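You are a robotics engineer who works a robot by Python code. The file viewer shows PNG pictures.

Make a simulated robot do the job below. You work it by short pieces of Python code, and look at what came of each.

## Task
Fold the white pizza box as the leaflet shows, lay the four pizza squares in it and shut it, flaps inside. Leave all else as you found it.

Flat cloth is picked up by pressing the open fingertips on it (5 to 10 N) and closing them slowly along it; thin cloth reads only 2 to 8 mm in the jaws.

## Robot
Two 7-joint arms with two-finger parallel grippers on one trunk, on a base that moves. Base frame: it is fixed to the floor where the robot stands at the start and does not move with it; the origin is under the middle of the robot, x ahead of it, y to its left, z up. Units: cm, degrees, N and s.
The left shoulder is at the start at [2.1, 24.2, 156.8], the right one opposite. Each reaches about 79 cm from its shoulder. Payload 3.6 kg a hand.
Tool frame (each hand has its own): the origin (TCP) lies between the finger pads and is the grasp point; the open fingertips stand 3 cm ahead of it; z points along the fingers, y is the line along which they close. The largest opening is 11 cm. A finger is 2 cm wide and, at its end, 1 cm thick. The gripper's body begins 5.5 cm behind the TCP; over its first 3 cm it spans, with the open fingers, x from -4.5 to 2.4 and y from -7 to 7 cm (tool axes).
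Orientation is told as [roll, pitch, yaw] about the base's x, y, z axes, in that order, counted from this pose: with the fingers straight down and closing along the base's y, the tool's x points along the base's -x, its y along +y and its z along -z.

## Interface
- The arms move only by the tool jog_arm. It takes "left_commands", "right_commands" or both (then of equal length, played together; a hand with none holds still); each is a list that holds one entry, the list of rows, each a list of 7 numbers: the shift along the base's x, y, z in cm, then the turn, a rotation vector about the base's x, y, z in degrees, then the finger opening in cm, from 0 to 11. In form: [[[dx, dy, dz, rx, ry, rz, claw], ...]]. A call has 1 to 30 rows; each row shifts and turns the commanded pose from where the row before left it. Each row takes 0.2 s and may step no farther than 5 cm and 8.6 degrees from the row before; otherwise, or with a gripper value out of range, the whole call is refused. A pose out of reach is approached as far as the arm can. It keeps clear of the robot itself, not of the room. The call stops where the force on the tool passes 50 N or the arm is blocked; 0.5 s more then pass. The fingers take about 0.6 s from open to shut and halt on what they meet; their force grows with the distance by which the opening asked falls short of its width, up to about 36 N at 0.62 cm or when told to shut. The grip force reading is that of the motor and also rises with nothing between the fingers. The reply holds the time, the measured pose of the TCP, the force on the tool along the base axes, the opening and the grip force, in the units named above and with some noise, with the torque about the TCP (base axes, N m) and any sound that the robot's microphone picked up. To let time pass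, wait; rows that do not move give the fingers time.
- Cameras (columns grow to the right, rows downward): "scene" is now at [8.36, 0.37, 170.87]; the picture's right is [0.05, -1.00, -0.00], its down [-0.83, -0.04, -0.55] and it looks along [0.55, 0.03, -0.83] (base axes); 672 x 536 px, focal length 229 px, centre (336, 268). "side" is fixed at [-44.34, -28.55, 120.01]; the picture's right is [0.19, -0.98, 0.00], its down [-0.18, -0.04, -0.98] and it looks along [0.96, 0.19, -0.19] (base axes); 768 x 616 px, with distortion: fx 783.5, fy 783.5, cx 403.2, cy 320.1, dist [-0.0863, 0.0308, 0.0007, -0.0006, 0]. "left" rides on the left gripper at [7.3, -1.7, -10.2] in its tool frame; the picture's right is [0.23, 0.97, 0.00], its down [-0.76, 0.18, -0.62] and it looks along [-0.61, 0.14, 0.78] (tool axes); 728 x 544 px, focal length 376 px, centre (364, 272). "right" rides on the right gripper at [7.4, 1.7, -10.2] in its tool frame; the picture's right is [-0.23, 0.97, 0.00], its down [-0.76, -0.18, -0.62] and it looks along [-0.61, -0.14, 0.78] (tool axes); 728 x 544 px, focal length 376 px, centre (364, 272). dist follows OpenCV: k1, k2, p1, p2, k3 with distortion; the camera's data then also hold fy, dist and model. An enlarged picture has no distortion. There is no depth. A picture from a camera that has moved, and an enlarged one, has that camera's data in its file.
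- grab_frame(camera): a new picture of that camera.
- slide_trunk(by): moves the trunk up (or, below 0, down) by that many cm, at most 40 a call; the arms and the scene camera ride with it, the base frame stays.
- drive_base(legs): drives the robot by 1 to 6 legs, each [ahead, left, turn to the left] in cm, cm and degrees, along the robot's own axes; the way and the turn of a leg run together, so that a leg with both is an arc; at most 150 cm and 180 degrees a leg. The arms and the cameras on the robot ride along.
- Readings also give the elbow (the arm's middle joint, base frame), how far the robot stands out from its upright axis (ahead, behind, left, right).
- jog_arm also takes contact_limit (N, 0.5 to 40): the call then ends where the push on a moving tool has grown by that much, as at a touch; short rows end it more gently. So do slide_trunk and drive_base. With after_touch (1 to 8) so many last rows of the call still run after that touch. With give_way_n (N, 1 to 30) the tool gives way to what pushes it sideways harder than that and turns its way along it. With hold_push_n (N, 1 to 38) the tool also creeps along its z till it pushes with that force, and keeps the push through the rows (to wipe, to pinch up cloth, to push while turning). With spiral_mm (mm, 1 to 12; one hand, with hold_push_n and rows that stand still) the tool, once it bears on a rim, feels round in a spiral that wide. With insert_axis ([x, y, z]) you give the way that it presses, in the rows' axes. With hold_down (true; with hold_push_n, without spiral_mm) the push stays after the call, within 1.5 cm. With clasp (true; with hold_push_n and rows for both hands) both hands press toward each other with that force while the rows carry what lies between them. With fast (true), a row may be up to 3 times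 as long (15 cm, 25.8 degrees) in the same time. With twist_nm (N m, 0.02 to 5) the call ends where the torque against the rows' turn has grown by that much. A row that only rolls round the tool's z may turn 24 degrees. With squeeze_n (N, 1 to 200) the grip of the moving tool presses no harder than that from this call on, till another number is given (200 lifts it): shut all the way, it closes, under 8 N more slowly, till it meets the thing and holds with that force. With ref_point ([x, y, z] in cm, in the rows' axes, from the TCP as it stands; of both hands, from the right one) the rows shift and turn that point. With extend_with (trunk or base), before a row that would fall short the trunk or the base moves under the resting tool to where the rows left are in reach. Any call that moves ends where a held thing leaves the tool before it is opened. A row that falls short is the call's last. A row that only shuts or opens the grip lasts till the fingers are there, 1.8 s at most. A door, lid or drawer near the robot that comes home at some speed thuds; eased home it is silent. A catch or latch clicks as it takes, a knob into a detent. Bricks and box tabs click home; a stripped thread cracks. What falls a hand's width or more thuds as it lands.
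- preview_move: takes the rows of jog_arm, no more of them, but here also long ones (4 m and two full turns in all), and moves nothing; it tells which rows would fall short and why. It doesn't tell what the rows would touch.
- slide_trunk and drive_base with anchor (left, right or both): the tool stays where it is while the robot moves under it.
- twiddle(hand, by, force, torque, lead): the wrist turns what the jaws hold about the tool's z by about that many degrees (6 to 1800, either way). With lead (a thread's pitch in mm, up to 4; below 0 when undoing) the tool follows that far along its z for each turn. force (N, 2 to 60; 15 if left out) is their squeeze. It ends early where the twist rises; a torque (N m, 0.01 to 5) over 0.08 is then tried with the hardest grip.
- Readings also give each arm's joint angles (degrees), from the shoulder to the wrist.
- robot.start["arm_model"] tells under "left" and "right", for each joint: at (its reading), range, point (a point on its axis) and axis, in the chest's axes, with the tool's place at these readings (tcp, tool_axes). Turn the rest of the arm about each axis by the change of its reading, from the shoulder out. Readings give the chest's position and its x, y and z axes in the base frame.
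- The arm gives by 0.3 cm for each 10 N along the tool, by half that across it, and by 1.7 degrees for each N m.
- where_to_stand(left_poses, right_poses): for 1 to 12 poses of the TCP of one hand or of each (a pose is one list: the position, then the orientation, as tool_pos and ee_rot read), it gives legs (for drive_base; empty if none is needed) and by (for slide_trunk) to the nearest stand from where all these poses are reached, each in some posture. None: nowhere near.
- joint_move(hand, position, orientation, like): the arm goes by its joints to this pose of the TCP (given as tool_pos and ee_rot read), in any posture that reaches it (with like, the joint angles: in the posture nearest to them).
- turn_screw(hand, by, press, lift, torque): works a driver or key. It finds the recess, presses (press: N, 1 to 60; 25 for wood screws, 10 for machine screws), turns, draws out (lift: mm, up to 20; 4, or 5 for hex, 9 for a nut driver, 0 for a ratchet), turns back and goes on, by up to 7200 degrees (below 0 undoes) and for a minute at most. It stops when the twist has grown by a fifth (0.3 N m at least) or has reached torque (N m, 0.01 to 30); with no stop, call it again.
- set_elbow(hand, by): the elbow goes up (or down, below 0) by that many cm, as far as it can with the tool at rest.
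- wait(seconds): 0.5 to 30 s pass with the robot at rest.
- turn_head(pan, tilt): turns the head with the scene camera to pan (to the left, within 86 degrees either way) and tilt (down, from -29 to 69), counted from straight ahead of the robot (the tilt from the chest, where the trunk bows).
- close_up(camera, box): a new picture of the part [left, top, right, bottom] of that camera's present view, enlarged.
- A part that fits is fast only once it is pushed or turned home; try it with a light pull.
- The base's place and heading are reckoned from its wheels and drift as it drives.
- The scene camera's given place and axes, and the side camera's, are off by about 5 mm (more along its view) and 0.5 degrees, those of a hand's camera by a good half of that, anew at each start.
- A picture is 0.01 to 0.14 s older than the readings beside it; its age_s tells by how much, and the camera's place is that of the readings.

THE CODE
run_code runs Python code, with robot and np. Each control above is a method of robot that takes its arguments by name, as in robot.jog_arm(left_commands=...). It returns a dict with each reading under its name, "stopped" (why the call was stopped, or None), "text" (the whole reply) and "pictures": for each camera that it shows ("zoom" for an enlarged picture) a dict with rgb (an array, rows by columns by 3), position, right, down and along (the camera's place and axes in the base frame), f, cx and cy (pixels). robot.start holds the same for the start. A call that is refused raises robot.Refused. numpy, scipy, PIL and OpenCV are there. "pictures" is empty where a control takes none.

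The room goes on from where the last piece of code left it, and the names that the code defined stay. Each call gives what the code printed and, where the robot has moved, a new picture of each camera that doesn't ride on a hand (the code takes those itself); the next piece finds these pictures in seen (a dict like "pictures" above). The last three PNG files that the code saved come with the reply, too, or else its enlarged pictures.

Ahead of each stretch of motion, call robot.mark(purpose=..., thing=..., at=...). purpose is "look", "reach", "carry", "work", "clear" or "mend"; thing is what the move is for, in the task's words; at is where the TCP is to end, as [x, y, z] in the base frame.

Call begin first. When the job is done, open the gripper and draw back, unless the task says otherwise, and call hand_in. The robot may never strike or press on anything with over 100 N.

Request:
begin()

```text
The code runs in /workdir/runs/start0.
time: 0.0
left_tool_pos: [39.89, 10.18, 107.93]
left_ee_rot: [-0.1, 0.0, 0.1]
left_contact_force: [0.5, 0.5, 0.3]
left_moment: [0.01, 0.03, -0.01]
left_grip_width: 11.01
left_grip_force: 0.0
left_joint angles: [15.1, -5.2, -19.9, 78.7, 39.0, -116.1, 59.2]
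left_elbow: [12.63, 20.29, 127.66]
right_tool_pos: [36.75, -24.0, 110.71]
right_ee_rot: [-0.1, 0.0, 0.0]
right_contact_force: [-0.6, 0.1, -0.2]
right_moment: [0.01, 0.03, 0.0]
right_grip_width: 11.0
right_grip_force: 0.0
right_joint angles: [33.8, 43.2, -64.4, 97.5, 77.8, -94.5, 77.4]
right_elbow: [16.66, -43.67, 136.99]
trunk travel left (down, up): [-68.1, 8.2]
robot x, y, heading: [-0.4, -0.31, -0.0]
stands out: [45.7, 30.2, 30.0, 51.2]
chest position: [0.1, 0.04, 156.81]
chest axes: [[1.0, 0.0, -0.002], [0.0, 1.0, 0.0001], [0.002, -0.0001, 1.0]]
head pan, tilt: [3.1, 56.6]
at 0 s; pictures: scene, side
```

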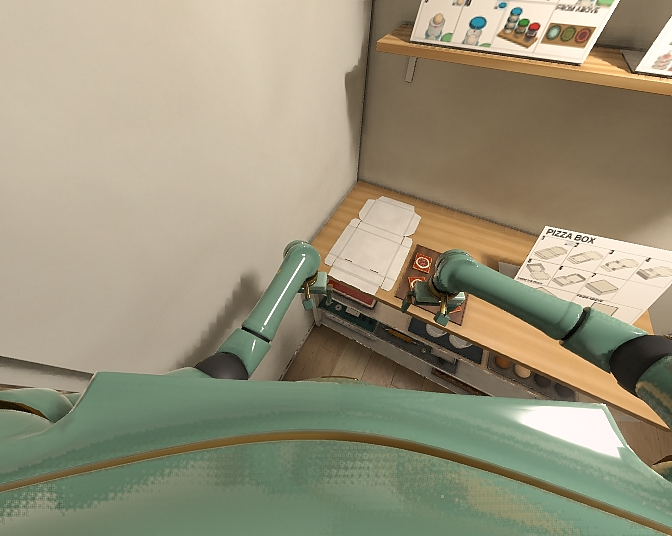

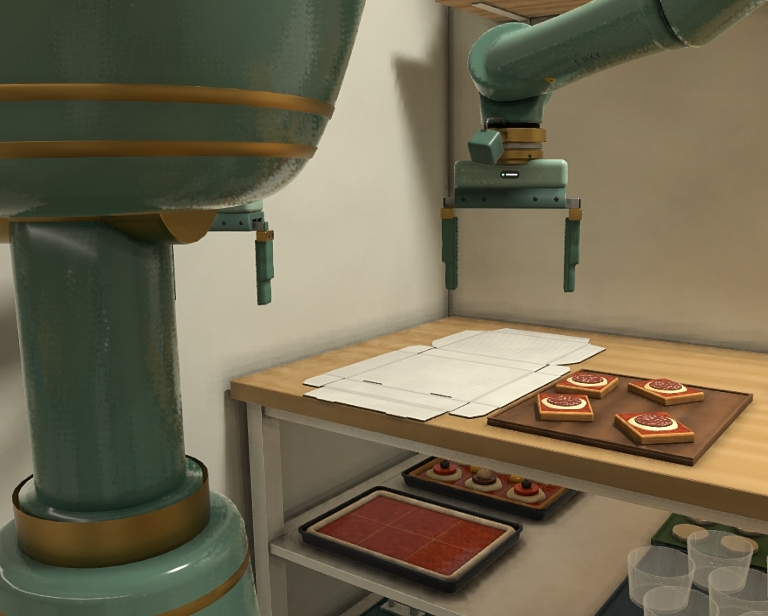

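```python
from PIL import Image
def save(p,name):
    Image.fromarray(np.asarray(p['rgb']).astype('uint8')).save(name)
r=robot.close_up(camera='scene',box=[500,215,672,335]); 
print(r.keys()); print(r['text'])
save(r['pictures']['zoom'],'leaf.png')
r=robot.close_up(camera='scene',box=[310,180,470,330]); save(r['pictures']['zoom'],'blank.png')
r=robot.close_up(camera='side',box=[290,300,640,450]); save(r['pictures']['zoom'],'blank2.png')
print(robot.start.keys()); print(robot.start['arm_model'])
```

```text
dict_keys(['stopped', 'text', '3.91 times; it has an f, cx and cy of its own', 'pictures'])
3.91 times; it has an f, cx and cy of its own
dict_keys(['stopped', 'text', 'time', 'left_tool_pos', 'left_ee_rot', 'left_contact_force', 'left_moment', 'left_grip_width', 'left_grip_force', 'left_joint angles', 'left_elbow', 'right_tool_pos', 'right_ee_rot', 'right_contact_force', 'right_moment', 'right_grip_width', 'right_grip_force', 'right_joint angles', 'right_elbow', 'trunk travel left (down, up)', 'robot x, y, heading', 'stands out', 'chest position', 'chest axes', 'head pan, tilt', 'pictures', 'arm_model'])
{'left': {'at': [15.1, -5.18, -19.86, 78.7, 39.04, -116.05, 59.22], 'range': [[-66.0, 170.0], [-23.0, 147.0], [-147.0, 147.0], [2.0, 144.0], [-164.0, 164.0], [-164.0, 164.0], [-172.0, 172.0]], 'point': [[1.95, 17.39, 0.02], [1.95, 24.19, 0.02], [4.38, 23.34, -8.98], [12.68, 20.38, -29.17], [21.51, 17.1, -31.33], [39.79, 10.25, -29.74], [39.8, 10.25, -35.24]], 'axis': [[0.0, -1.0, 0.0001], [0.9654, 0.0, 0.2608], [-0.2597, 0.0904, 0.9615], [-0.3501, -0.9367, -0.0065], [-0.9334, 0.3494, -0.0811], [-0.745, -0.443, 0.4987], [-0.002, 0.0001, 1.0]], 'slides': [False, False, False, False, False, False, False], 'tcp': [39.83, 10.25, -48.74], 'tool_axes': [[-1.0, 0.0, -0.002],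 [0.0, 1.0, -0.0001], [0.002, -0.0001, -1.0]]}, 'right': {'at': [33.81, 43.19, -64.39, 97.5, 77.85, -94.48, 77.38], 'range': [[-66.0, 170.0], [-23.0, 147.0], [-147.0, 147.0], [2.0, 144.0], [-164.0, 164.0], [-164.0, 164.0], [-172.0, 172.0]], 'point': [[1.95, -17.35, 0.03], [1.95, -24.15, 0.03], [5.75, -30.56, -5.64], [16.66, -43.59, -19.66], [24.04, -38.49, -23.27], [36.64, -23.97, -27.0], [36.66, -23.98, -32.5]], 'axis': [[0.0, -1.0, 0.0001], [-0.8307, -0.0001, -0.5568], [0.406, -0.6844, -0.6056], [0.5843, -0.3151, 0.7479], [0.6437, 0.7411, -0.1906], [0.8468, -0.1886, -0.4973], [0.003, -0.0014, -1.0]], 'slides': [False, False, False, False, False, False, False], 'tcp': [36.7, -24.0, -46.0], 'tool_axes': [[-1.0, -0.0015, -0.003], [-0.0015, 1.0, -0.0014], [0.003, -0.0014, -1.0]]}}
at 0 s; pictures: leaf.png, blank.png, blank2.png
```

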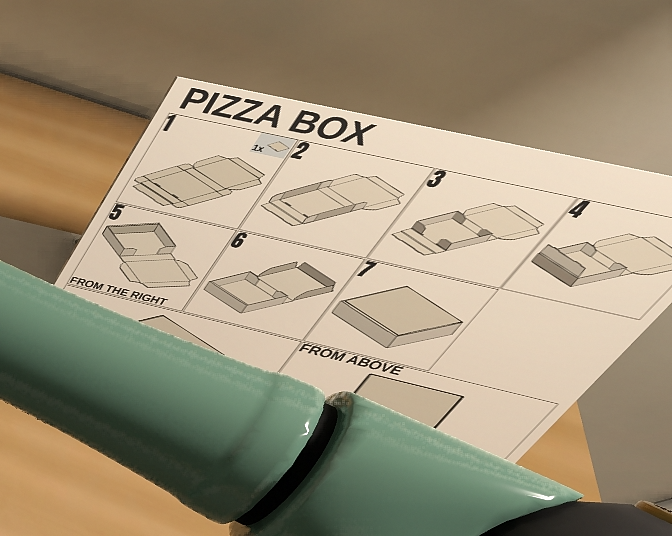

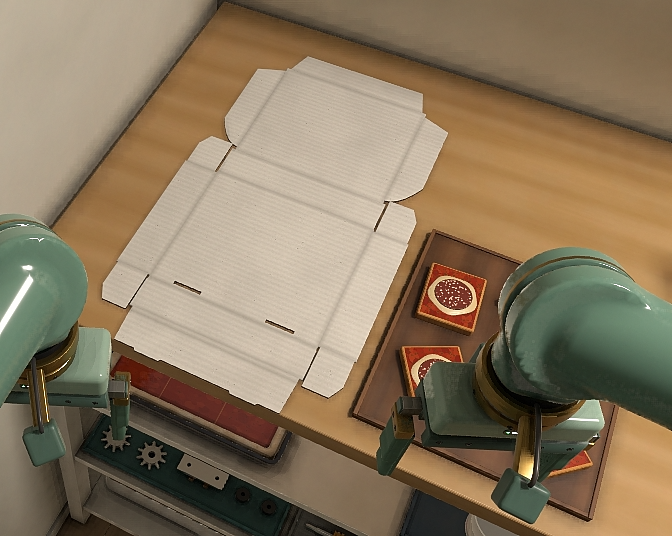

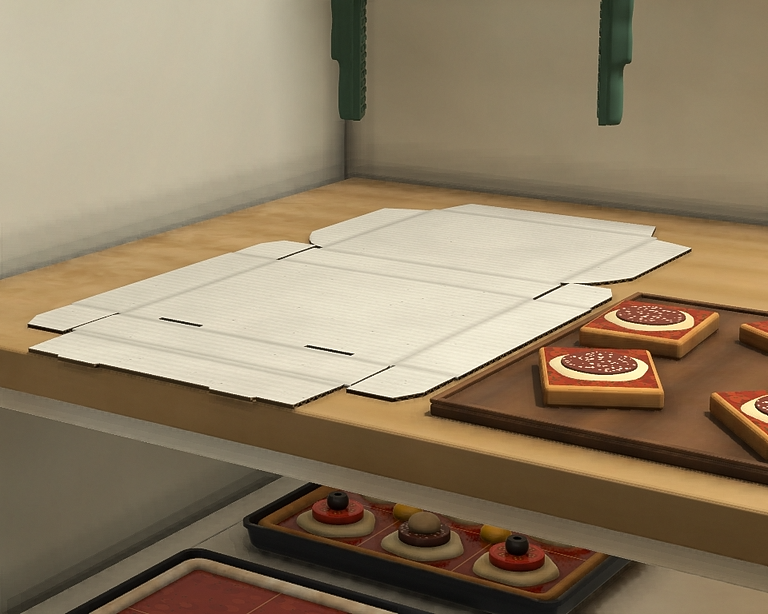

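```python
r=robot.close_up(camera='scene',box=[528,240,613,275]); save(r['pictures']['zoom'],'l1.png'); print(r['text'])
r=robot.close_up(camera='scene',box=[592,250,672,298]); save(r['pictures']['zoom'],'l2.png')
r=robot.close_up(camera='scene',box=[520,262,625,315]); save(r['pictures']['zoom'],'l3.png')
```

```text
7.90 times; it has an f, cx and cy of its own
at 0 s; pictures: l1.png, l2.png, l3.png
```

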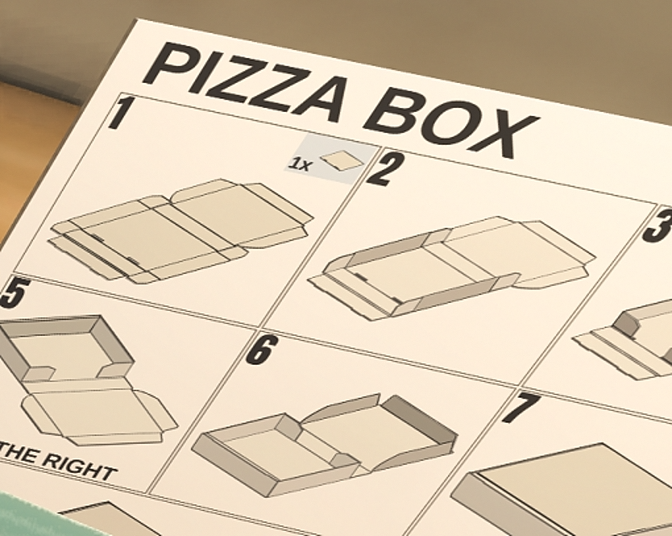

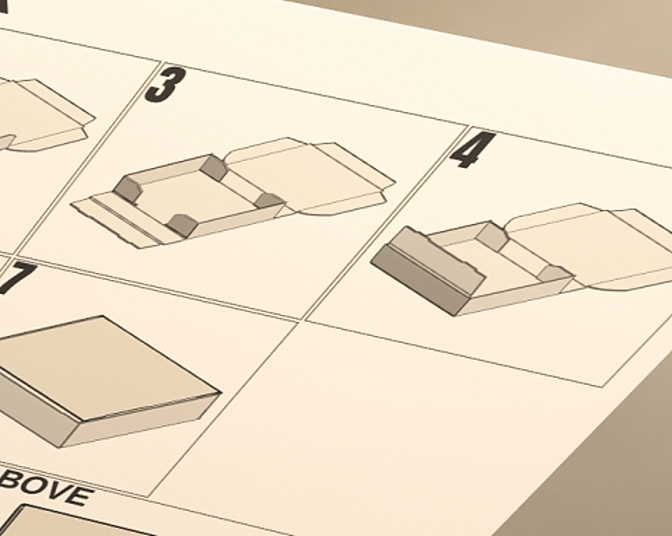

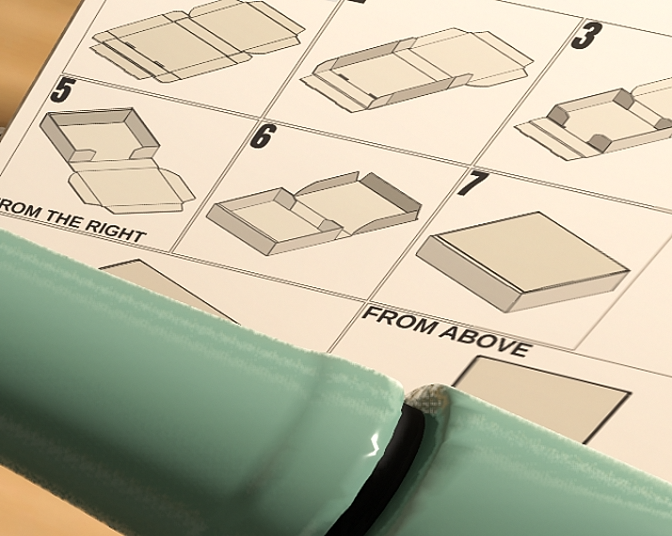

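```python
import json
P0={}
for c in ['left','right','scene','side']:
    r=robot.grab_frame(camera=c); P0[c]=r['pictures'][c]
    print(c,{k:v for k,v in P0[c].items() if k!='rgb'})
save(P0['left'],'hl.png'); save(P0['right'],'hr.png')
```

```text
left {'position': array([ 32.57,   8.51, 118.14]), 'right': array([-0.2267,  0.9739,  0.0013]), 'down': array([0.7625, 0.1767, 0.6224]), 'along': array([ 0.606 ,  0.1421, -0.7827]), 'f': 376.5, 'cx': 364.0, 'cy': 272.0, 'age_s': 0.094}
right {'position': array([ 29.36, -22.22, 121.01]), 'right': array([ 0.2259,  0.9742, -0.0011]), 'down': array([ 0.7609, -0.1758,  0.6246]), 'along': array([ 0.6083, -0.1419, -0.781 ]), 'f': 376.5, 'cx': 364.0, 'cy': 272.0, 'age_s': 0.096}
scene {'position': array([  8.36,   0.37, 170.87]), 'right': array([ 5.390e-02, -9.985e-01, -1.000e-04]), 'down': array([-0.8336, -0.0449, -0.5506]), 'along': array([ 0.5498,  0.0298, -0.8348]), 'f': 229.2, 'cx': 336.0, 'cy': 268.0, 'age_s': 0.076}
side {'position': array([-44.34, -28.55, 120.01]), 'right': array([ 0.1944, -0.9809,  0.    ]), 'down': array([-0.1833, -0.0363, -0.9824]), 'along': array([ 0.9636,  0.191 , -0.1869]), 'f': 783.5, 'cx': 403.2, 'cy': 320.1, 'fy': 783.5, 'dist': array([-0.0863,  0.0308,  0.0007, -0.0006,  0.    ]), 'model': 'radial', 'age_s': 0.071}
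at 0 s; pictures: hl.png, hr.png
```

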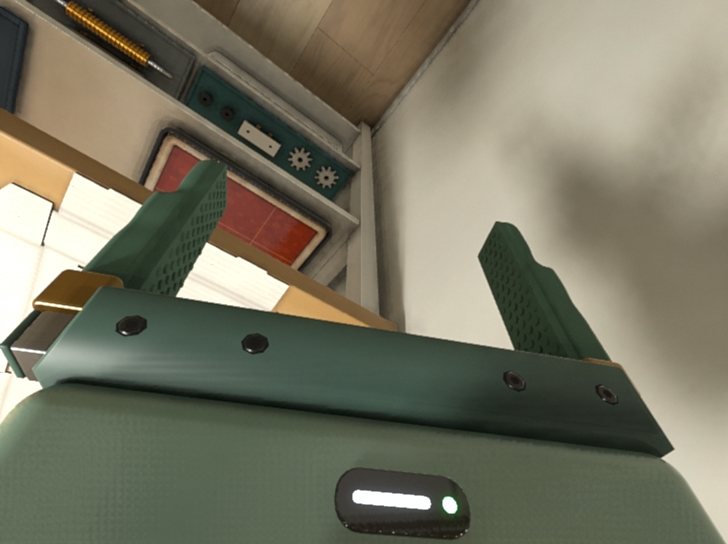

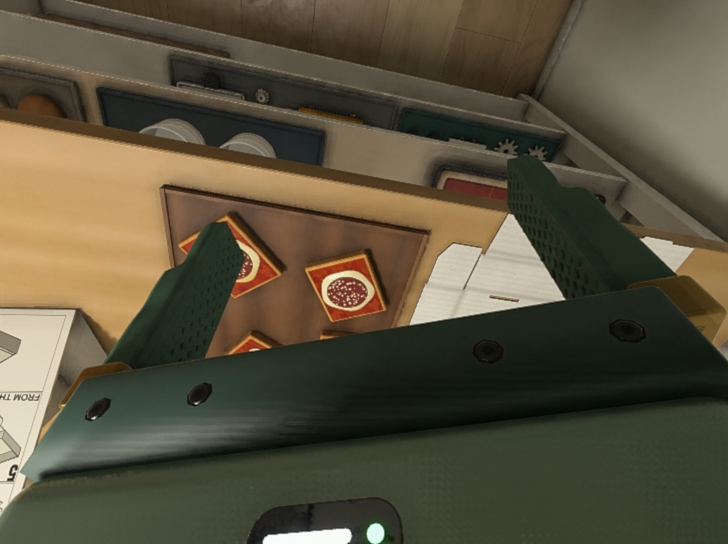

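```python
import cv2
def ray(p,u,v):
    x=(u-p['cx'])/p['f']; y=(v-p['cy'])/p.get('fy',p['f'])
    if 'dist' in p and p['dist'] is not None:
        K=np.array([[p['f'],0,p['cx']],[0,p['fy'],p['cy']],[0,0,1.]])
        x,y=cv2.undistortPoints(np.array([[[u,v]]],float),K,np.array(p['dist'],float))[0,0]
    d=np.array(p['along'])+x*np.array(p['right'])+y*np.array(p['down'])
    return np.array(p['position'],float),d/np.linalg.norm(d)
def onz(p,u,v,z):
    o,d=ray(p,u,v); return o+d*(z-o[2])/d[2]
def tri(*obs):
    A=np.zeros((3,3));b=np.zeros(3);R=[]
    for p,u,v in obs:
        o,d=ray(p,u,v);M=np.eye(3)-np.outer(d,d);A+=M;b+=M@o;R.append((o,M))
    X=np.linalg.solve(A,b)
    return X,[round(float(np.linalg.norm(M@(X-o))),2) for o,M in R]
def proj(p,X):
    d=np.asarray(X,float)-np.array(p['position']);z=d@p['along']
    x=d@p['right']/z;y=d@p['down']/z
    if 'dist' in p and p['dist'] is not None:
        k1,k2,p1,p2,k3=p['dist'];r2=x*x+y*y;s=1+k1*r2+k2*r2*r2+k3*r2**3
        x,y=x*s+2*p1*x*y+p2*(r2+2*x*x),y*s+p1*(r2+2*y*y)+2*p2*x*y
    return np.array([p['cx']+p['f']*x,p['cy']+p.get('fy',p['f'])*y])
def zoom(cam,box,name=None,up=1):
    p=robot.close_up(camera=cam,box=[int(b) for b in box])['pictures']['zoom']
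    if name:
        im=Image.fromarray(np.asarray(p['rgb']).astype('uint8'))
        im.save(name)
    return p
np.set_printoptions(precision=2,suppress=True,linewidth=150)
Z1=zoom('scene',[318,228,418,308],'z1.png')
Z2=zoom('scene',[342,188,432,260],'z2.png')
Z3=zoom('side',[296,330,506,430],'z3.png')
for z in (Z1,Z2,Z3): print(z['rgb'].shape,z['f'],z['cx'],z['cy'])
```

```text
(536, 672, 3) 1535.4 121.6 268.0
(536, 672, 3) 1706.0 -43.7 595.6
(614, 768, 3) 2856.3 391.9 88.1
at 0 s; pictures: z1.png, z2.png, z3.png
```

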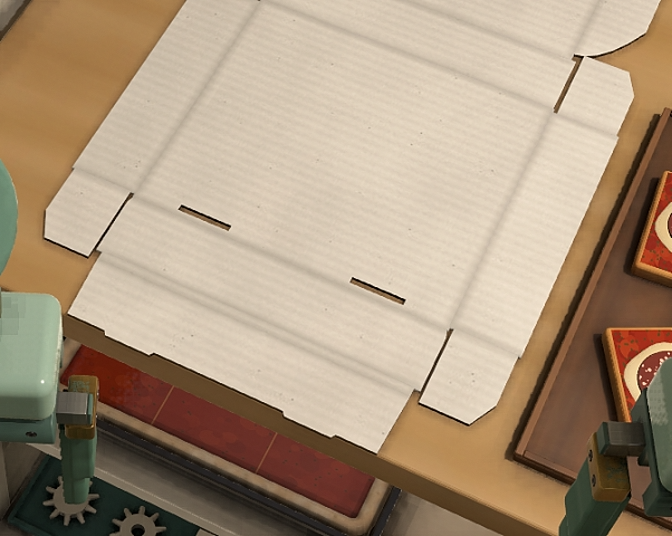

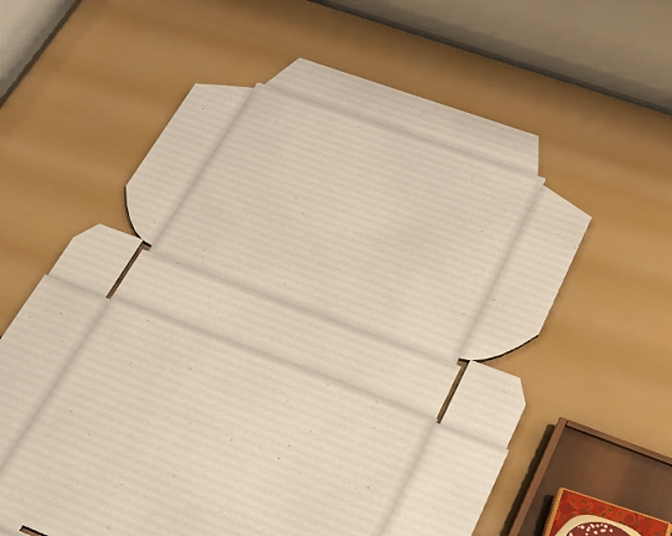

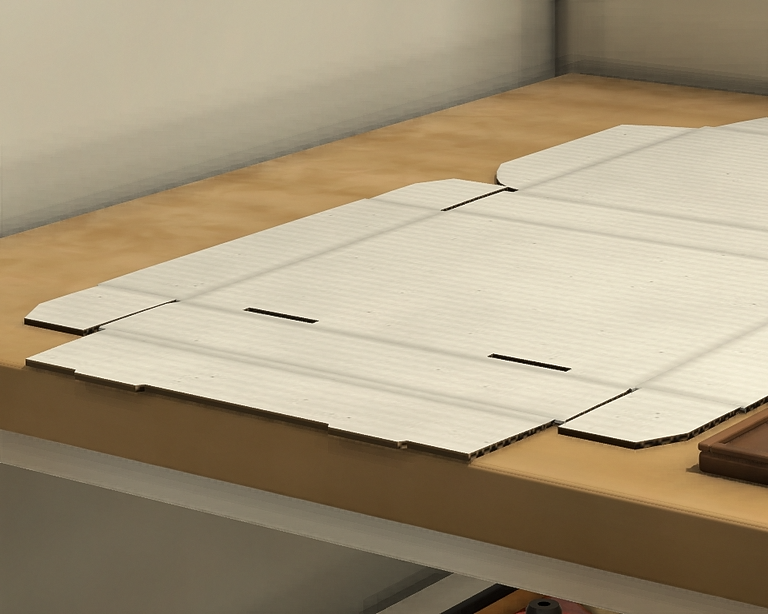

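```python
pairs={'frontL':((68,314),(25,360)),'frontR':((377,453),(470,454)),'slotL_l':((180,206),(246,309)),'slotL_r':((231,227),(317,321)),
'slotR_l':((353,278),(490,354)),'slotR_r':((405,301),(570,369)),'cutR':((451,329),(635,389)),'cutL':((132,194),(177,300)),'earRtip':((468,423),(638,442)),'earLtip':((43,237),(24,319)),'earRin':((419,403),(558,428))}
for k,(a,b) in pairs.items():
    print(k,*tri((Z1,*a),(Z3,*b)))
print(tri((Z2,108,297),(Z3,443,210)),tri((Z2,195,84),(Z3,621,125)))
# hand cams
print('R', tri((Z1,468,423),(P0['right'],452,243)), tri((Z1,419,403),(P0['right'],482,248)),tri((Z1,405,301),(P0['right'],490,296)))
print('L', tri((Z1,377,453),(P0['left'],75,173)), tri((Z1,68,314),(P0['left'],289,286)), tri((Z3,470,454),(P0['left'],75,173)), tri((Z3,25,360),(P0['left'],289,286)))
```

```text
frontL [58.87  6.53 88.6 ] [0.05, 0.05]
frontR [ 50.14 -12.58  88.74] [0.03, 0.03]
slotL_l [67.53 -0.23 88.72] [0.05, 0.05]
slotL_r [65.96 -3.6  88.81] [0.04, 0.04]
slotR_l [ 62.36 -11.39  88.88] [0.07, 0.07]
slotR_r [ 60.83 -14.68  88.88] [0.0, 0.0]
cutR [ 58.95 -17.43  88.81] [0.03, 0.03]
cutL [68.33  2.97 88.73] [0.05, 0.05]
earRtip [ 52.44 -18.16  88.79] [0.09, 0.09]
earLtip [64.69  8.55 88.58] [0.01, 0.01]
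earRin [ 53.62 -15.21  88.78] [0.01, 0.01]
(array([86.06, -5.24, 88.92]), [0.06, 0.06]) (array([106.82, -11.32,  89.16]), [0.08, 0.08])
R (array([ 52.79, -18.25,  88.45]), [0.2, 0.2]) (array([ 53.83, -15.31,  88.82]), [0.22, 0.22]) (array([ 60.83, -14.72,  89.03]), [0.1, 0.1])
L (array([ 51.21, -12.76,  87.18]), [0.26, 0.26]) (array([59.15,  6.62, 88.32]), [0.13, 0.13]) (array([ 51.  , -12.29,  88.29]), [0.23, 0.23]) (array([59.12,  6.7 , 88.49]), [0.04, 0.04])
at 0 s; pictures: none, as the robot has not moved
```

```python
from PIL import ImageDraw
TH=np.radians(-24.8); O=np.array([63.64,-7.23,0.])
def frame(th,o):
    return np.array([np.cos(th),np.sin(th),0]),np.array([-np.sin(th),np.cos(th),0]),np.array(o,float)
U,V,O=frame(TH,O)
def W(u,v,z): return O+u*U+v*V+np.array([0,0,z])
def B(X): 
    d=np.asarray(X,float)-O; return np.array([d@U,d@V,X[2]])
def rect(p,z,ur,vr,s=14,name=None,grid=5):
    us=np.arange(ur[1],ur[0],-1/s); vs=np.arange(vr[1],vr[0],-1/s)
    uu,vv=np.meshgrid(us,vs,indexing='ij')
    X=O+uu[...,None]*U+vv[...,None]*V+np.array([0,0,z])
    d=X-np.array(p['position']);zz=d@p['along']
    x=d@p['right']/zz;y=d@p['down']/zz
    if 'dist' in p and p['dist'] is not None:
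        k1,k2,p1,p2,k3=p['dist'];r2=x*x+y*y;sc=1+k1*r2+k2*r2*r2
        x,y=x*sc+2*p1*x*y+p2*(r2+2*x*x),y*sc+p1*(r2+2*y*y)+2*p2*x*y
    mx=(p['cx']+p['f']*x).astype('float32');my=(p['cy']+p.get('fy',p['f'])*y).astype('float32')
    im=Image.fromarray(cv2.remap(np.asarray(p['rgb']).astype('uint8'),mx,my,cv2.INTER_CUBIC))
    dr=ImageDraw.Draw(im,'RGBA')
    if grid:
      for u in np.arange(np.ceil(ur[0]/grid)*grid,ur[1],grid):
        yy=(ur[1]-u)*s; dr.line([(0,yy),(im.size[0],yy)],fill=(0,0,255,70)); dr.text((2,yy),'%g'%u,fill=(0,0,255,255))
      for v in np.arange(np.ceil(vr[0]/grid)*grid,vr[1],grid):
        xx=(vr[1]-v)*s; dr.line([(xx,0),(xx,im.size[1])],fill=(0,0,255,70)); dr.text((xx+2,2),'%g'%v,fill=(0,0,255,255))
    if name: im.save(name)
    return im
Z4=zoom('scene',[300,170,480,330])
rect(Z4,88.8,(-16,62),(-50,30),s=12,name='r1.png')
rect(Z1,88.8,(-13,28),(-20,20),s=24,name='r2.png')
rect(Z2,88.85,(18,56),(-20,20),s=24,name='r3.png')
```

```text
at 0 s; pictures: r1.png, r2.png, r3.png
```

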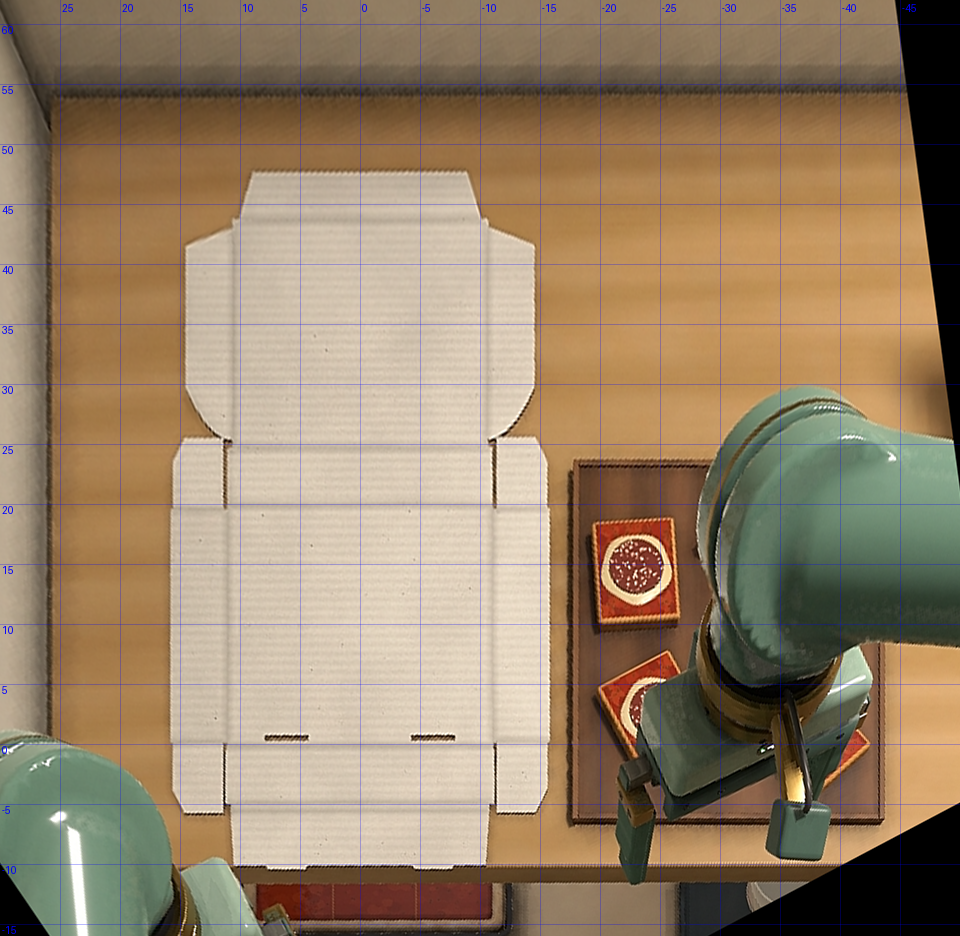

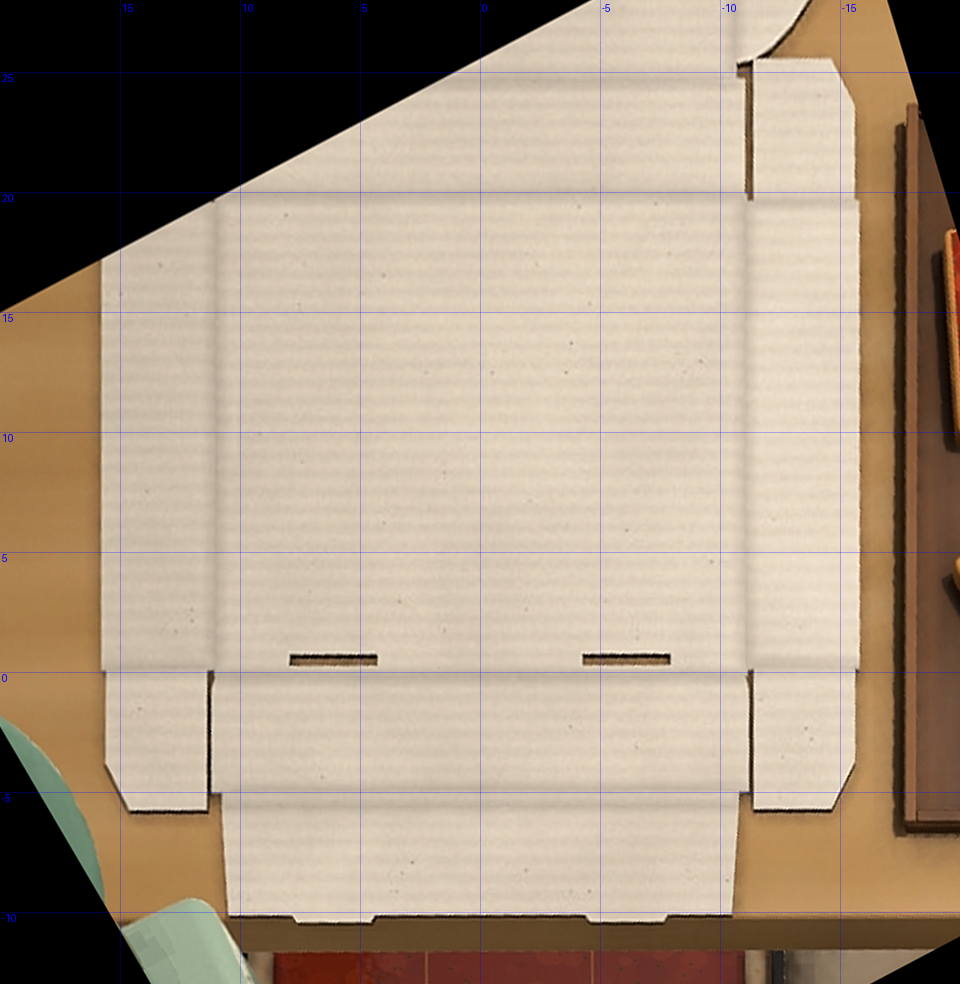

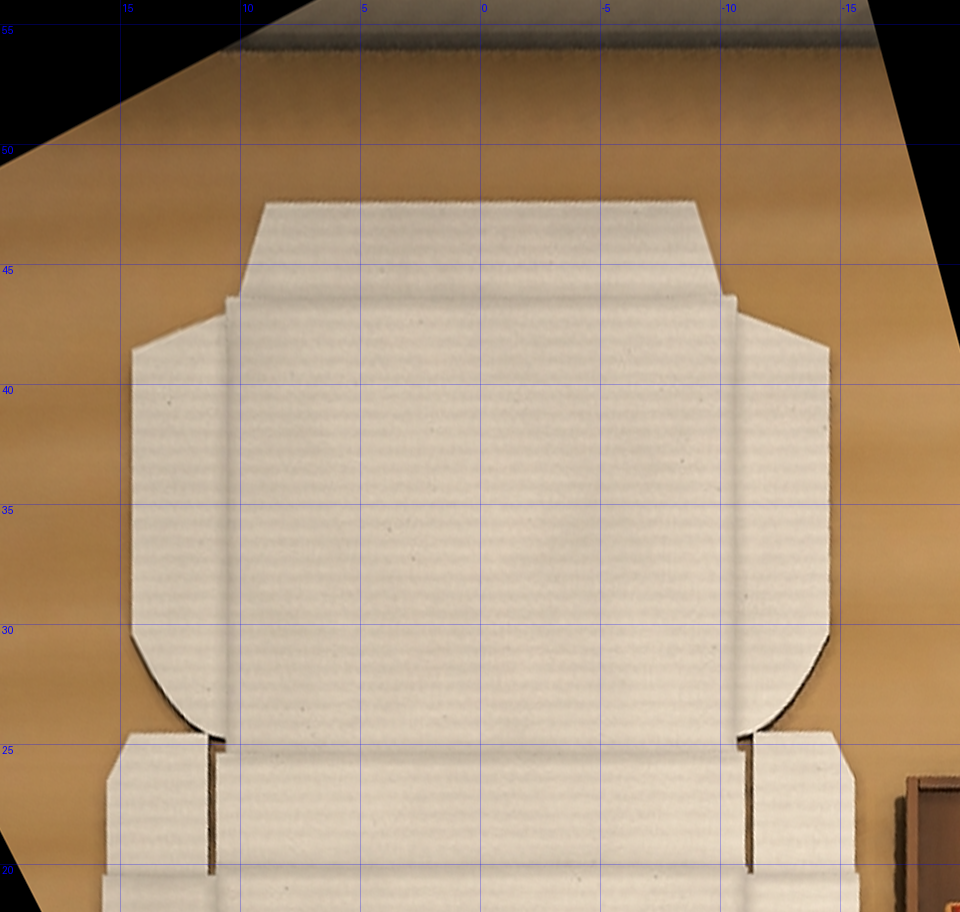

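```python
Z5=zoom('side',[470,350,768,480],'z5.png')
Z6=zoom('side',[425,110,600,310],'z6.png')
Z7=zoom('right',[170,200,260,330],'z7.png')
r=robot.preview_move(left_commands=[[[10,-10,-10,0,0,0,5]]],right_commands=[[[10,0,-5,0,0,0,5]]])
print(r)
for nm,(u,v) in {'shelfL':(377,43),'leafTL':(545,226),'floorcorner':(318,322)}.items():
    o,d=ray(P0['scene'],u,v); 
    print(nm,[B(o+d*(z-o[2])/d[2]) for z in (0,110,120,130,135,140)])
print(B(np.array([0,0,0.])))
```

```text
{'stopped': None, 'text': 'left hand would fall short: row 1 (row 1: the arm is stretched; short by 6.8 cm and 0.0 degrees; the last pose is in reach with the trunk moved by -20.0 cm; with extend_with the robot looks for a place from which the rows are in reach)', 'left hand would fall short': 'row 1 (row 1: the arm is stretched; short by 6.8 cm and 0.0 degrees; the last pose is in reach with the trunk moved by -20.0 cm; with extend_with the robot looks for a place from which the rows are in reach)', 'pictures': {}}
shelfL [array([698.28, 264.03,   0.  ]), array([214.39,  83.57, 110.  ]), array([170.4 ,  67.17, 120.  ]), array([126.41,  50.76, 130.  ]), array([104.42,  42.56, 135.  ]), array([ 82.43,  34.36, 140.  ])]
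leafTL [array([ 190.68, -127.26,    0.  ]), array([ 33.57, -55.82, 110.  ]), array([ 19.29, -49.33, 120.  ]), array([  5.  , -42.83, 130.  ]), array([ -2.14, -39.58, 135.  ]), array([ -9.28, -36.34, 140.  ])]
floorcorner [array([-4.47, 25.36,  0.  ]), array([-35.95,  -1.45, 110.  ]), array([-38.81,  -3.89, 120.  ]), array([-41.67,  -6.33, 130.  ]), array([-43.1 ,  -7.55, 135.  ]), array([-44.54,  -8.76, 140.  ])]
[-60.8  -20.13   0.  ]
at 0 s; pictures: scene, side, z5.png, z6.png, z7.png
```

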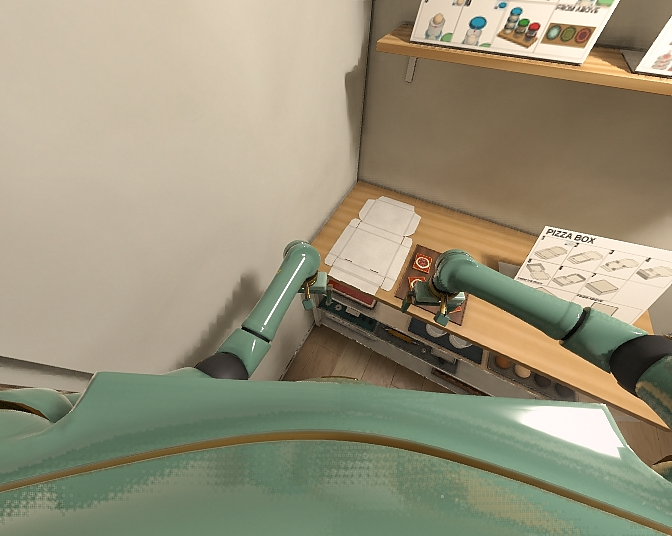

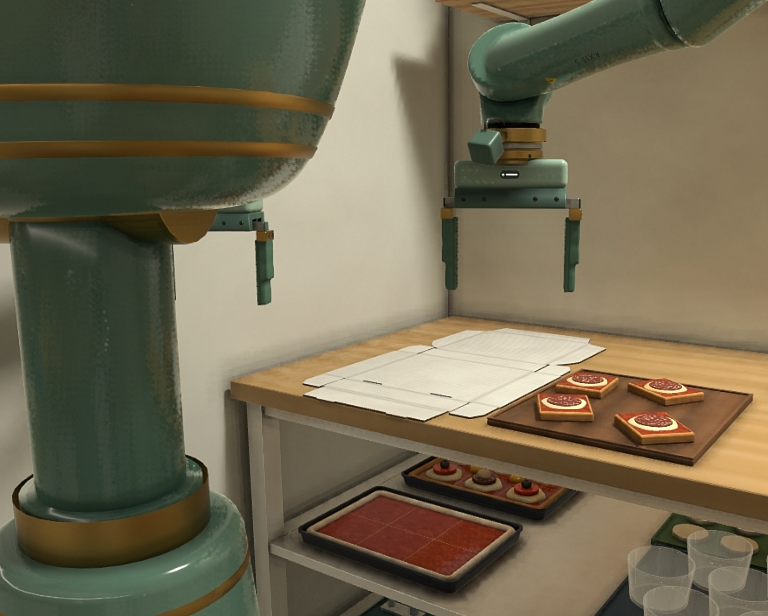

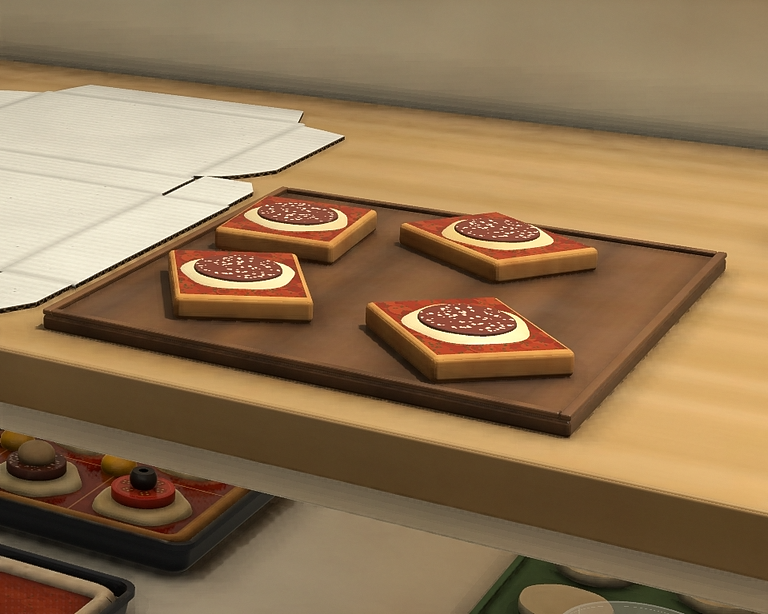

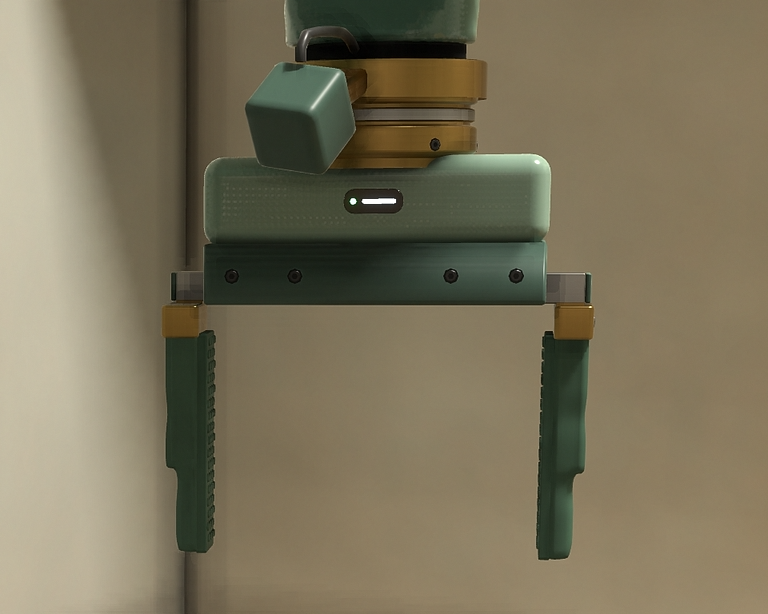

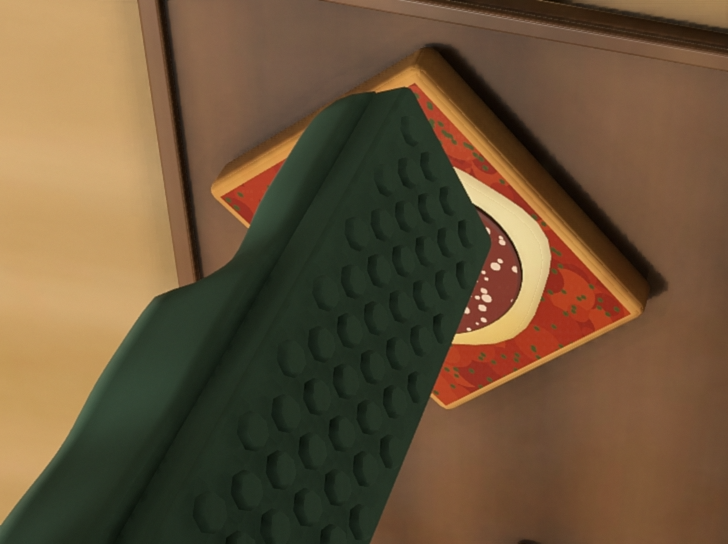

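```python
from scipy.spatial.transform import Rotation as Rot, Slerp
from scipy.optimize import least_squares
AM=robot.start['arm_model']
R0=np.diag([-1.,1,-1])
def fk(h,q):
    m=AM[h]; R=np.eye(3); t=np.zeros(3); pts=[]
    for i in range(7):
        p=np.array(m['point'][i]); a=np.array(m['axis'][i]); a=a/np.linalg.norm(a)
        pts.append(R@p+t)
        Ri=Rot.from_rotvec(a*np.radians(q[i]-m['at'][i])).as_matrix()
        t=R@(p-Ri@p)+t; R=R@Ri
    return R@np.array(m['tcp'])+t, R@np.array(m['tool_axes']).T, pts
def ik(h,p,R,q0,ey=None):
    rg=np.array(AM[h]['range'])
    def f(q):
        pp,RR,pts=fk(h,q)
        e=[*(pp-p),*(Rot.from_matrix(RR@R.T).as_rotvec()*30),*((q-q0)*0.0005)]
        if ey is not None: e.append(0.03*(pts[3][1]-ey))
        return e
    s=least_squares(f,np.clip(q0,rg[:,0]+.1,rg[:,1]-.1),bounds=(rg[:,0],rg[:,1]))
    pp,RR,pts=fk(h,s.x)
    return s.x,np.linalg.norm(pp-p),np.degrees(Rot.from_matrix(RR@R.T).magnitude()),pts[3]
def rx(a): return Rot.from_euler('x',a,degrees=True).as_matrix()
def ry(a): return Rot.from_euler('y',a,degrees=True).as_matrix()
def rz(a): return Rot.from_euler('z',a,degrees=True).as_matrix()
def tool(z,x):
    z=np.array(z,float);z/=np.linalg.norm(z);x=np.array(x,float);x=x-z*(x@z);x/=np.linalg.norm(x)
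    return np.column_stack([x,np.cross(z,x),z])
def test(h,seq,stand,dz,ey):
    q=np.array(AM[h]['at']); c=np.array([stand[0],stand[1],156.8+dz])
    pp,RR,_=fk(h,q)
    for nm,p,R in seq:
        p=np.array(p,float)-c
        sl=Slerp([0,1],Rot.from_matrix([RR,R]))
        for t in (.33,.66,1):
            q,e,er,el=ik(h,pp+(p-pp)*t,sl(t).as_matrix(),q,ey)
        pp,RR=p,R
        print(h,nm,q.round(0),round(e,1),round(er,1),(el+c).round(0))
for h,s,ey in (('left',1,24),('right',-1,-38)):
    H=tool([1,0,0],[0,s,0])
    seq=[('H',[-15.5,14*s,88.7],H),('H120',[-15.5,9.6*s,91.5],rx(120*s)@H),('H90',[-15.5,11*s,91.5],rx(90*s)@H),('V',[-13,11*s,93.5],ry(90)@rx(90*s)@H),
         ('V115',[-9,8.3*s,93.5],rz(115*s)@ry(90)@rx(90*s)@H)]
    if h=='right': seq=[('drag',[2,0,91],ry(-35)@R0)]+seq
    test(h,seq,(-54,-12),-20,ey)
    seq=[('B',[12.7,11*s,93.5],ry(-15)@R0),('B115',[8.5,8.3*s,93.5],rz(-115*s)@ry(-15)@R0)]
    test(h,seq,(-42,-12),-20,ey)
```

```text
left H [ -16.    4.   -2.   75. -164.  -36.   97.] 0.0 0.0 [-58.  14. 106.]
left H120 [ -19.   -0.   -5.   84. -162.  -30.  -33.] 0.0 0.0 [-59.  12. 106.]
left H90 [ -19.    1.   -3.   84. -164.  -29.   -0.] 0.0 0.0 [-59.  13. 106.]
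left V [  93.   26. -147.   92.  -97.   40.   52.] 0.0 0.0 [-23.  24. 136.]
left V115 [  92.   18. -147.   80.  -83.   41.  157.] 0.0 0.0 [-22.  20. 135.]
left B [ 32.  -0.  -2.  64.  30. -97.  32.] 0.0 0.0 [-21.  12. 112.]
left B115 [  39.   -1.    3.   52.   53. -121.  -74.] 0.0 0.0 [-18.  12. 114.]
right drag [ 55. -23. -90.  22.  41. -53.  86.] 3.4 2.7 [-30. -21. 121.]
right H [ 20.   3. -90.  56. -46. -93.  64.] 0.0 0.0 [-41. -35. 107.]
right H120 [ 21.  -1. -90.  58. -43. -95. -62.] 0.0 0.0 [-41. -33. 108.]
right H90 [ 21.   2. -90.  61. -43. -95. -32.] 0.0 0.0 [-41. -34. 108.]
right V [ 58.   5. -90.  70.  88. -92. -84.] 0.0 0.0 [-25. -36. 120.]
right V115 [ 61.  -5. -90.  51.  91. -88.  20.] 0.0 0.0 [-25. -31. 122.]
right B [ 62. -11. -90.  30.  78. -69.  68.] 0.1 0.1 [-13. -28. 123.]
right B115 [ 64. -16. -89.  13. 114. -77. -68.] 0.6 0.7 [-14. -25. 124.]
at 0 s; pictures: none, as the robot has not moved
```

```python
def rotm(a,deg): 
    a=np.array(a,float); return Rot.from_rotvec(a/np.linalg.norm(a)*np.radians(deg)).as_matrix()
def wrap(a): return (a+180)%360-180
def ang_about(a,p,q):
    a=a/np.linalg.norm(a); p=p-a*(a@p); q=q-a*(a@q)
    return np.degrees(np.arctan2(a@np.cross(p,q),p@q))
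def pk2(a1,a2,p,q):
    # R(a1,t1)R(a2,t2)p=q
    c=a1@a2; al=(c*(a2@p)-a1@q)/(c*c-1); be=(c*(a1@q)-a2@p)/(c*c-1); n=np.cross(a1,a2)
    g2=(p@p-al*al-be*be-2*al*be*c)/(n@n)
    if g2<0: return []
    out=[]
    for sg in (1,-1):
        z=al*a1+be*a2+sg*np.sqrt(g2)*n
        out.append((ang_about(a1,z,q),ang_about(a2,p,z)))
    return out
def sols(h,p,R,j3s=range(-140,141,10)):
    m=AM[h]; A=[np.array(a)/np.linalg.norm(a) for a in m['axis']]; Pt=[np.array(x) for x in m['point']]; at=np.array(m['at']); rg=np.array(m['range'])
    T0=np.array(m['tool_axes']).T; S=Pt[1]; W0=Pt[5]
    Wd=p-R[:,2]*19.0; d=np.linalg.norm(Wd-S)
    g=np.arange(2,144.01,0.25); 
    key=(h,)
    if key not in sols.c: sols.c[key]=np.array([np.linalg.norm(rotm(A[3],x-at[3])@(W0-Pt[3])+Pt[3]-S) for x in g])
    dd=sols.c[key]; i0=dd.argmax()
    if d>dd.max() or d<dd.min(): return []
    q4=np.interp(-d,-dd[i0:],g[i0:]); out=[]
    R4=rotm(A[3],q4-at[3]); w=R4@(W0-Pt[3])+Pt[3]-S
    for q3 in j3s:
        R3=rotm(A[2],q3-at[2])
        for t1,t2 in pk2(A[0],A[1],R3@w,Wd-S):
            R123=rotm(A[0],t1)@rotm(A[1],t2)@R3; Rw=(R123@R4).T@R@T0.T
            for t5,t6 in pk2(A[4],A[5],A[6],Rw@A[6]):
                R7=(rotm(A[4],t5)@rotm(A[5],t6)).T@Rw; e=np.cross(A[6],[1,0,0]); t7=ang_about(A[6],e,R7@e)
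                q=wrap(at+np.array([t1,t2,q3-at[2],q4-at[3],t5,t6,t7]))
                ok=np.all(q>=rg[:,0])and np.all(q<=rg[:,1])
                if np.all(q[:4]>=rg[:4,0])and np.all(q[:4]<=rg[:4,1]): out.append((q,R123@(Pt[3]-S)+S,ok))
    return out
sols.c={}
def show(h,nm,p,R,stand,dz,j3s):
    c=np.array([stand[0],stand[1],156.8+dz]); print(h,nm)
    for q,el,ok in sols(h,np.array(p,float)-c,R,j3s):
        if q[5]<0: print('   ',q.round(0),(el+c).round(0),ok)
for h,s in (('left',1),('right',-1)):
    H=tool([1,0,0],[0,s,0])
    for nm,p,R in [('H',[-15.5,14*s,88.7],H),('H120',[-15.5,9.6*s,91.5],rx(120*s)@H),('45',[-14,11*s,92.5],ry(45)@rx(90*s)@H),('V',[-13,11*s,93.5],ry(90)@rx(90*s)@H),('V115',[-9,8.3*s,93.5],rz(115*s)@ry(90)@rx(90*s)@H)]:
        show(h,nm,p,R,(-54,-14),-20,[-60,-40,-20,0,20,40] )
```

```text
left H
    [  3.  36. -60.  74. -78. -69.  72.] [-49.  27. 110.] True
    [ -7.  29. -40.  74. -98. -56.  72.] [-53.  24. 109.] True
    [ -13.   19.  -20.   74. -127.  -43.   79.] [-56.  19. 107.] True
    [ -16.    5.    0.   74. -168.  -36.  102.] [-58.  13. 106.] False
    [-13.  -9.  20.  74. 152. -42. 130.] [-56.   6. 106.] True
    [ -7. -20.  40.  74. 129. -55. 147.] [-53.   1. 107.] True
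left H120
    [  2.  35. -60.  84. -73. -69. -60.] [-49.  26. 110.] True
    [ -8.  28. -40.  84. -93. -53. -62.] [-54.  23. 108.] True
    [ -16.   15.  -20.   84. -123.  -38.  -54.] [-58.  17. 107.] True
    [ -19.   -1.    0.   84. -173.  -29.  -23.] [-59.  10. 106.] False
    [-16. -17.  20.  84. 141. -38.  13.] [-58.   2. 107.] True
left 45
    [ 15.  49. -60. 109.  10. -64. -88.] [-45.  32. 116.] True
    [   1.   41.  -40.  109.   11.  -62. -105.] [-49.  29. 112.] True
    [  -9.   25.  -20.  109.   13.  -60. -130.] [-54.  23. 108.] True
    [ -13.    2.    0.  109.   17.  -60. -163.] [-56.  11. 106.] True
    [ -9. -22.  20. 109.  22. -61. 164.] [-54.  -0. 107.] True
left V
    [  38.   41.  -60.   92.   83. -100. -106.] [-35.  29. 118.] True
    [  26.   33.  -40.   92.   78. -113. -109.] [-38.  25. 113.] True
    [  18.   19.  -20.   92.   69. -127. -115.] [-40.  20. 109.] True
    [  14.    1.    0.   92.   52. -135. -130.] [-41.  11. 107.] True
    [  18.  -17.   20.   92.   24. -128. -154.] [-40.   2. 109.] True
left V115
    [  42.   32.  -60.   81.   83. -101.    6.] [-32.  25. 117.] True
    [  32.   25.  -40.   81.   75. -114.    3.] [-35.  22. 113.] True
    [  25.   13.  -20.   81.   63. -125.   -4.] [-37.  16. 110.] True
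    [  22.   -3.    0.   81.   44. -129.  -18.] [-38.   9. 109.] True
    [  25.  -18.   20.   81.   18. -123.  -39.] [-37.   2. 111.] True
right H
    [  7.  -4. -60.  51. -83. -74.  57.] [-47. -33. 106.] True
    [  -1.  -10.  -40.   51. -110.  -63.   58.] [-50. -31. 106.] True
    [  -6.  -19.  -20.   51. -140.  -55.   66.] [-52. -27. 107.] True
right H120
    [  7.  -9. -60.  53. -82. -74. -70.] [-47. -31. 107.] True
    [  -1.  -16.  -40.   53. -110.  -62.  -68.] [-50. -28. 107.] True
right 45
    [ 15.   0. -60.  86.  -2. -85. -90.] [-43. -36. 107.] True
    [   1.  -12.  -40.   86.  -20.  -72. -113.] [-49. -30. 107.] True
right V
    [  40.   -4.  -60.   66.   69. -112.  -89.] [-31. -34. 114.] True
    [  30.  -12.  -40.   66.   51. -120.  -98.] [-35. -30. 112.] True
right V115
    [  48.  -13.  -60.   44.   66. -101.   15.] [-29. -29. 118.] True
    [  42.  -18.  -40.   44.   48. -106.    9.] [-31. -26. 117.] True
at 0 s; pictures: none, as the robot has not moved
```

```python
Za=zoom('scene',[0,300,170,436],'za.png')
Zb=zoom('scene',[250,290,400,410],'zb.png')
for u,v in [(318,322),(300,350),(284,376),(0,362),(90,372),(330,376),(300,380),(360,380),(420,372),(470,398)]:
    print((u,v),B(onz(P0['scene'],u,v,0)),B(onz(P0['scene'],u,v,25)),onz(P0['scene'],u,v,25))
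```

```text
(318, 322) [-4.47 25.36  0.  ] [-11.63  19.27  25.  ] [61.17 15.14 25.  ]
(300, 350) [-28.67  26.24   0.  ] [-32.29  20.02  25.  ] [42.73 24.48 25.  ]
(284, 376) [-48.25  26.53   0.  ] [-49.    20.27  25.  ] [27.66 31.72 25.  ]
(0, 362) [-134.21  208.19    0.  ] [-122.39  175.35   25.  ] [ 26.09 203.28  25.  ]
(90, 372) [-108.55  145.85    0.  ] [-100.48  122.13   25.  ] [ 23.65 145.78  25.  ]
(330, 376) [-33.59  -1.17   0.  ] [-36.49  -3.38  25.  ] [29.1   5.01 25.  ]
(300, 380) [-45.23  15.55   0.  ] [-46.43  10.9   25.  ] [26.07 22.13 25.  ]
(360, 380) [-26.28 -20.26   0.  ] [-30.24 -19.68  25.  ] [ 27.93 -12.41  25.  ]
(420, 372) [ -2.45 -54.63   0.  ] [ -9.9  -49.02  25.  ] [ 34.09 -47.58  25.  ]
(470, 398) [ -2.5  -87.86   0.  ] [ -9.94 -77.39  25.  ] [ 22.16 -73.31  25.  ]
at 0 s; pictures: za.png, zb.png
```

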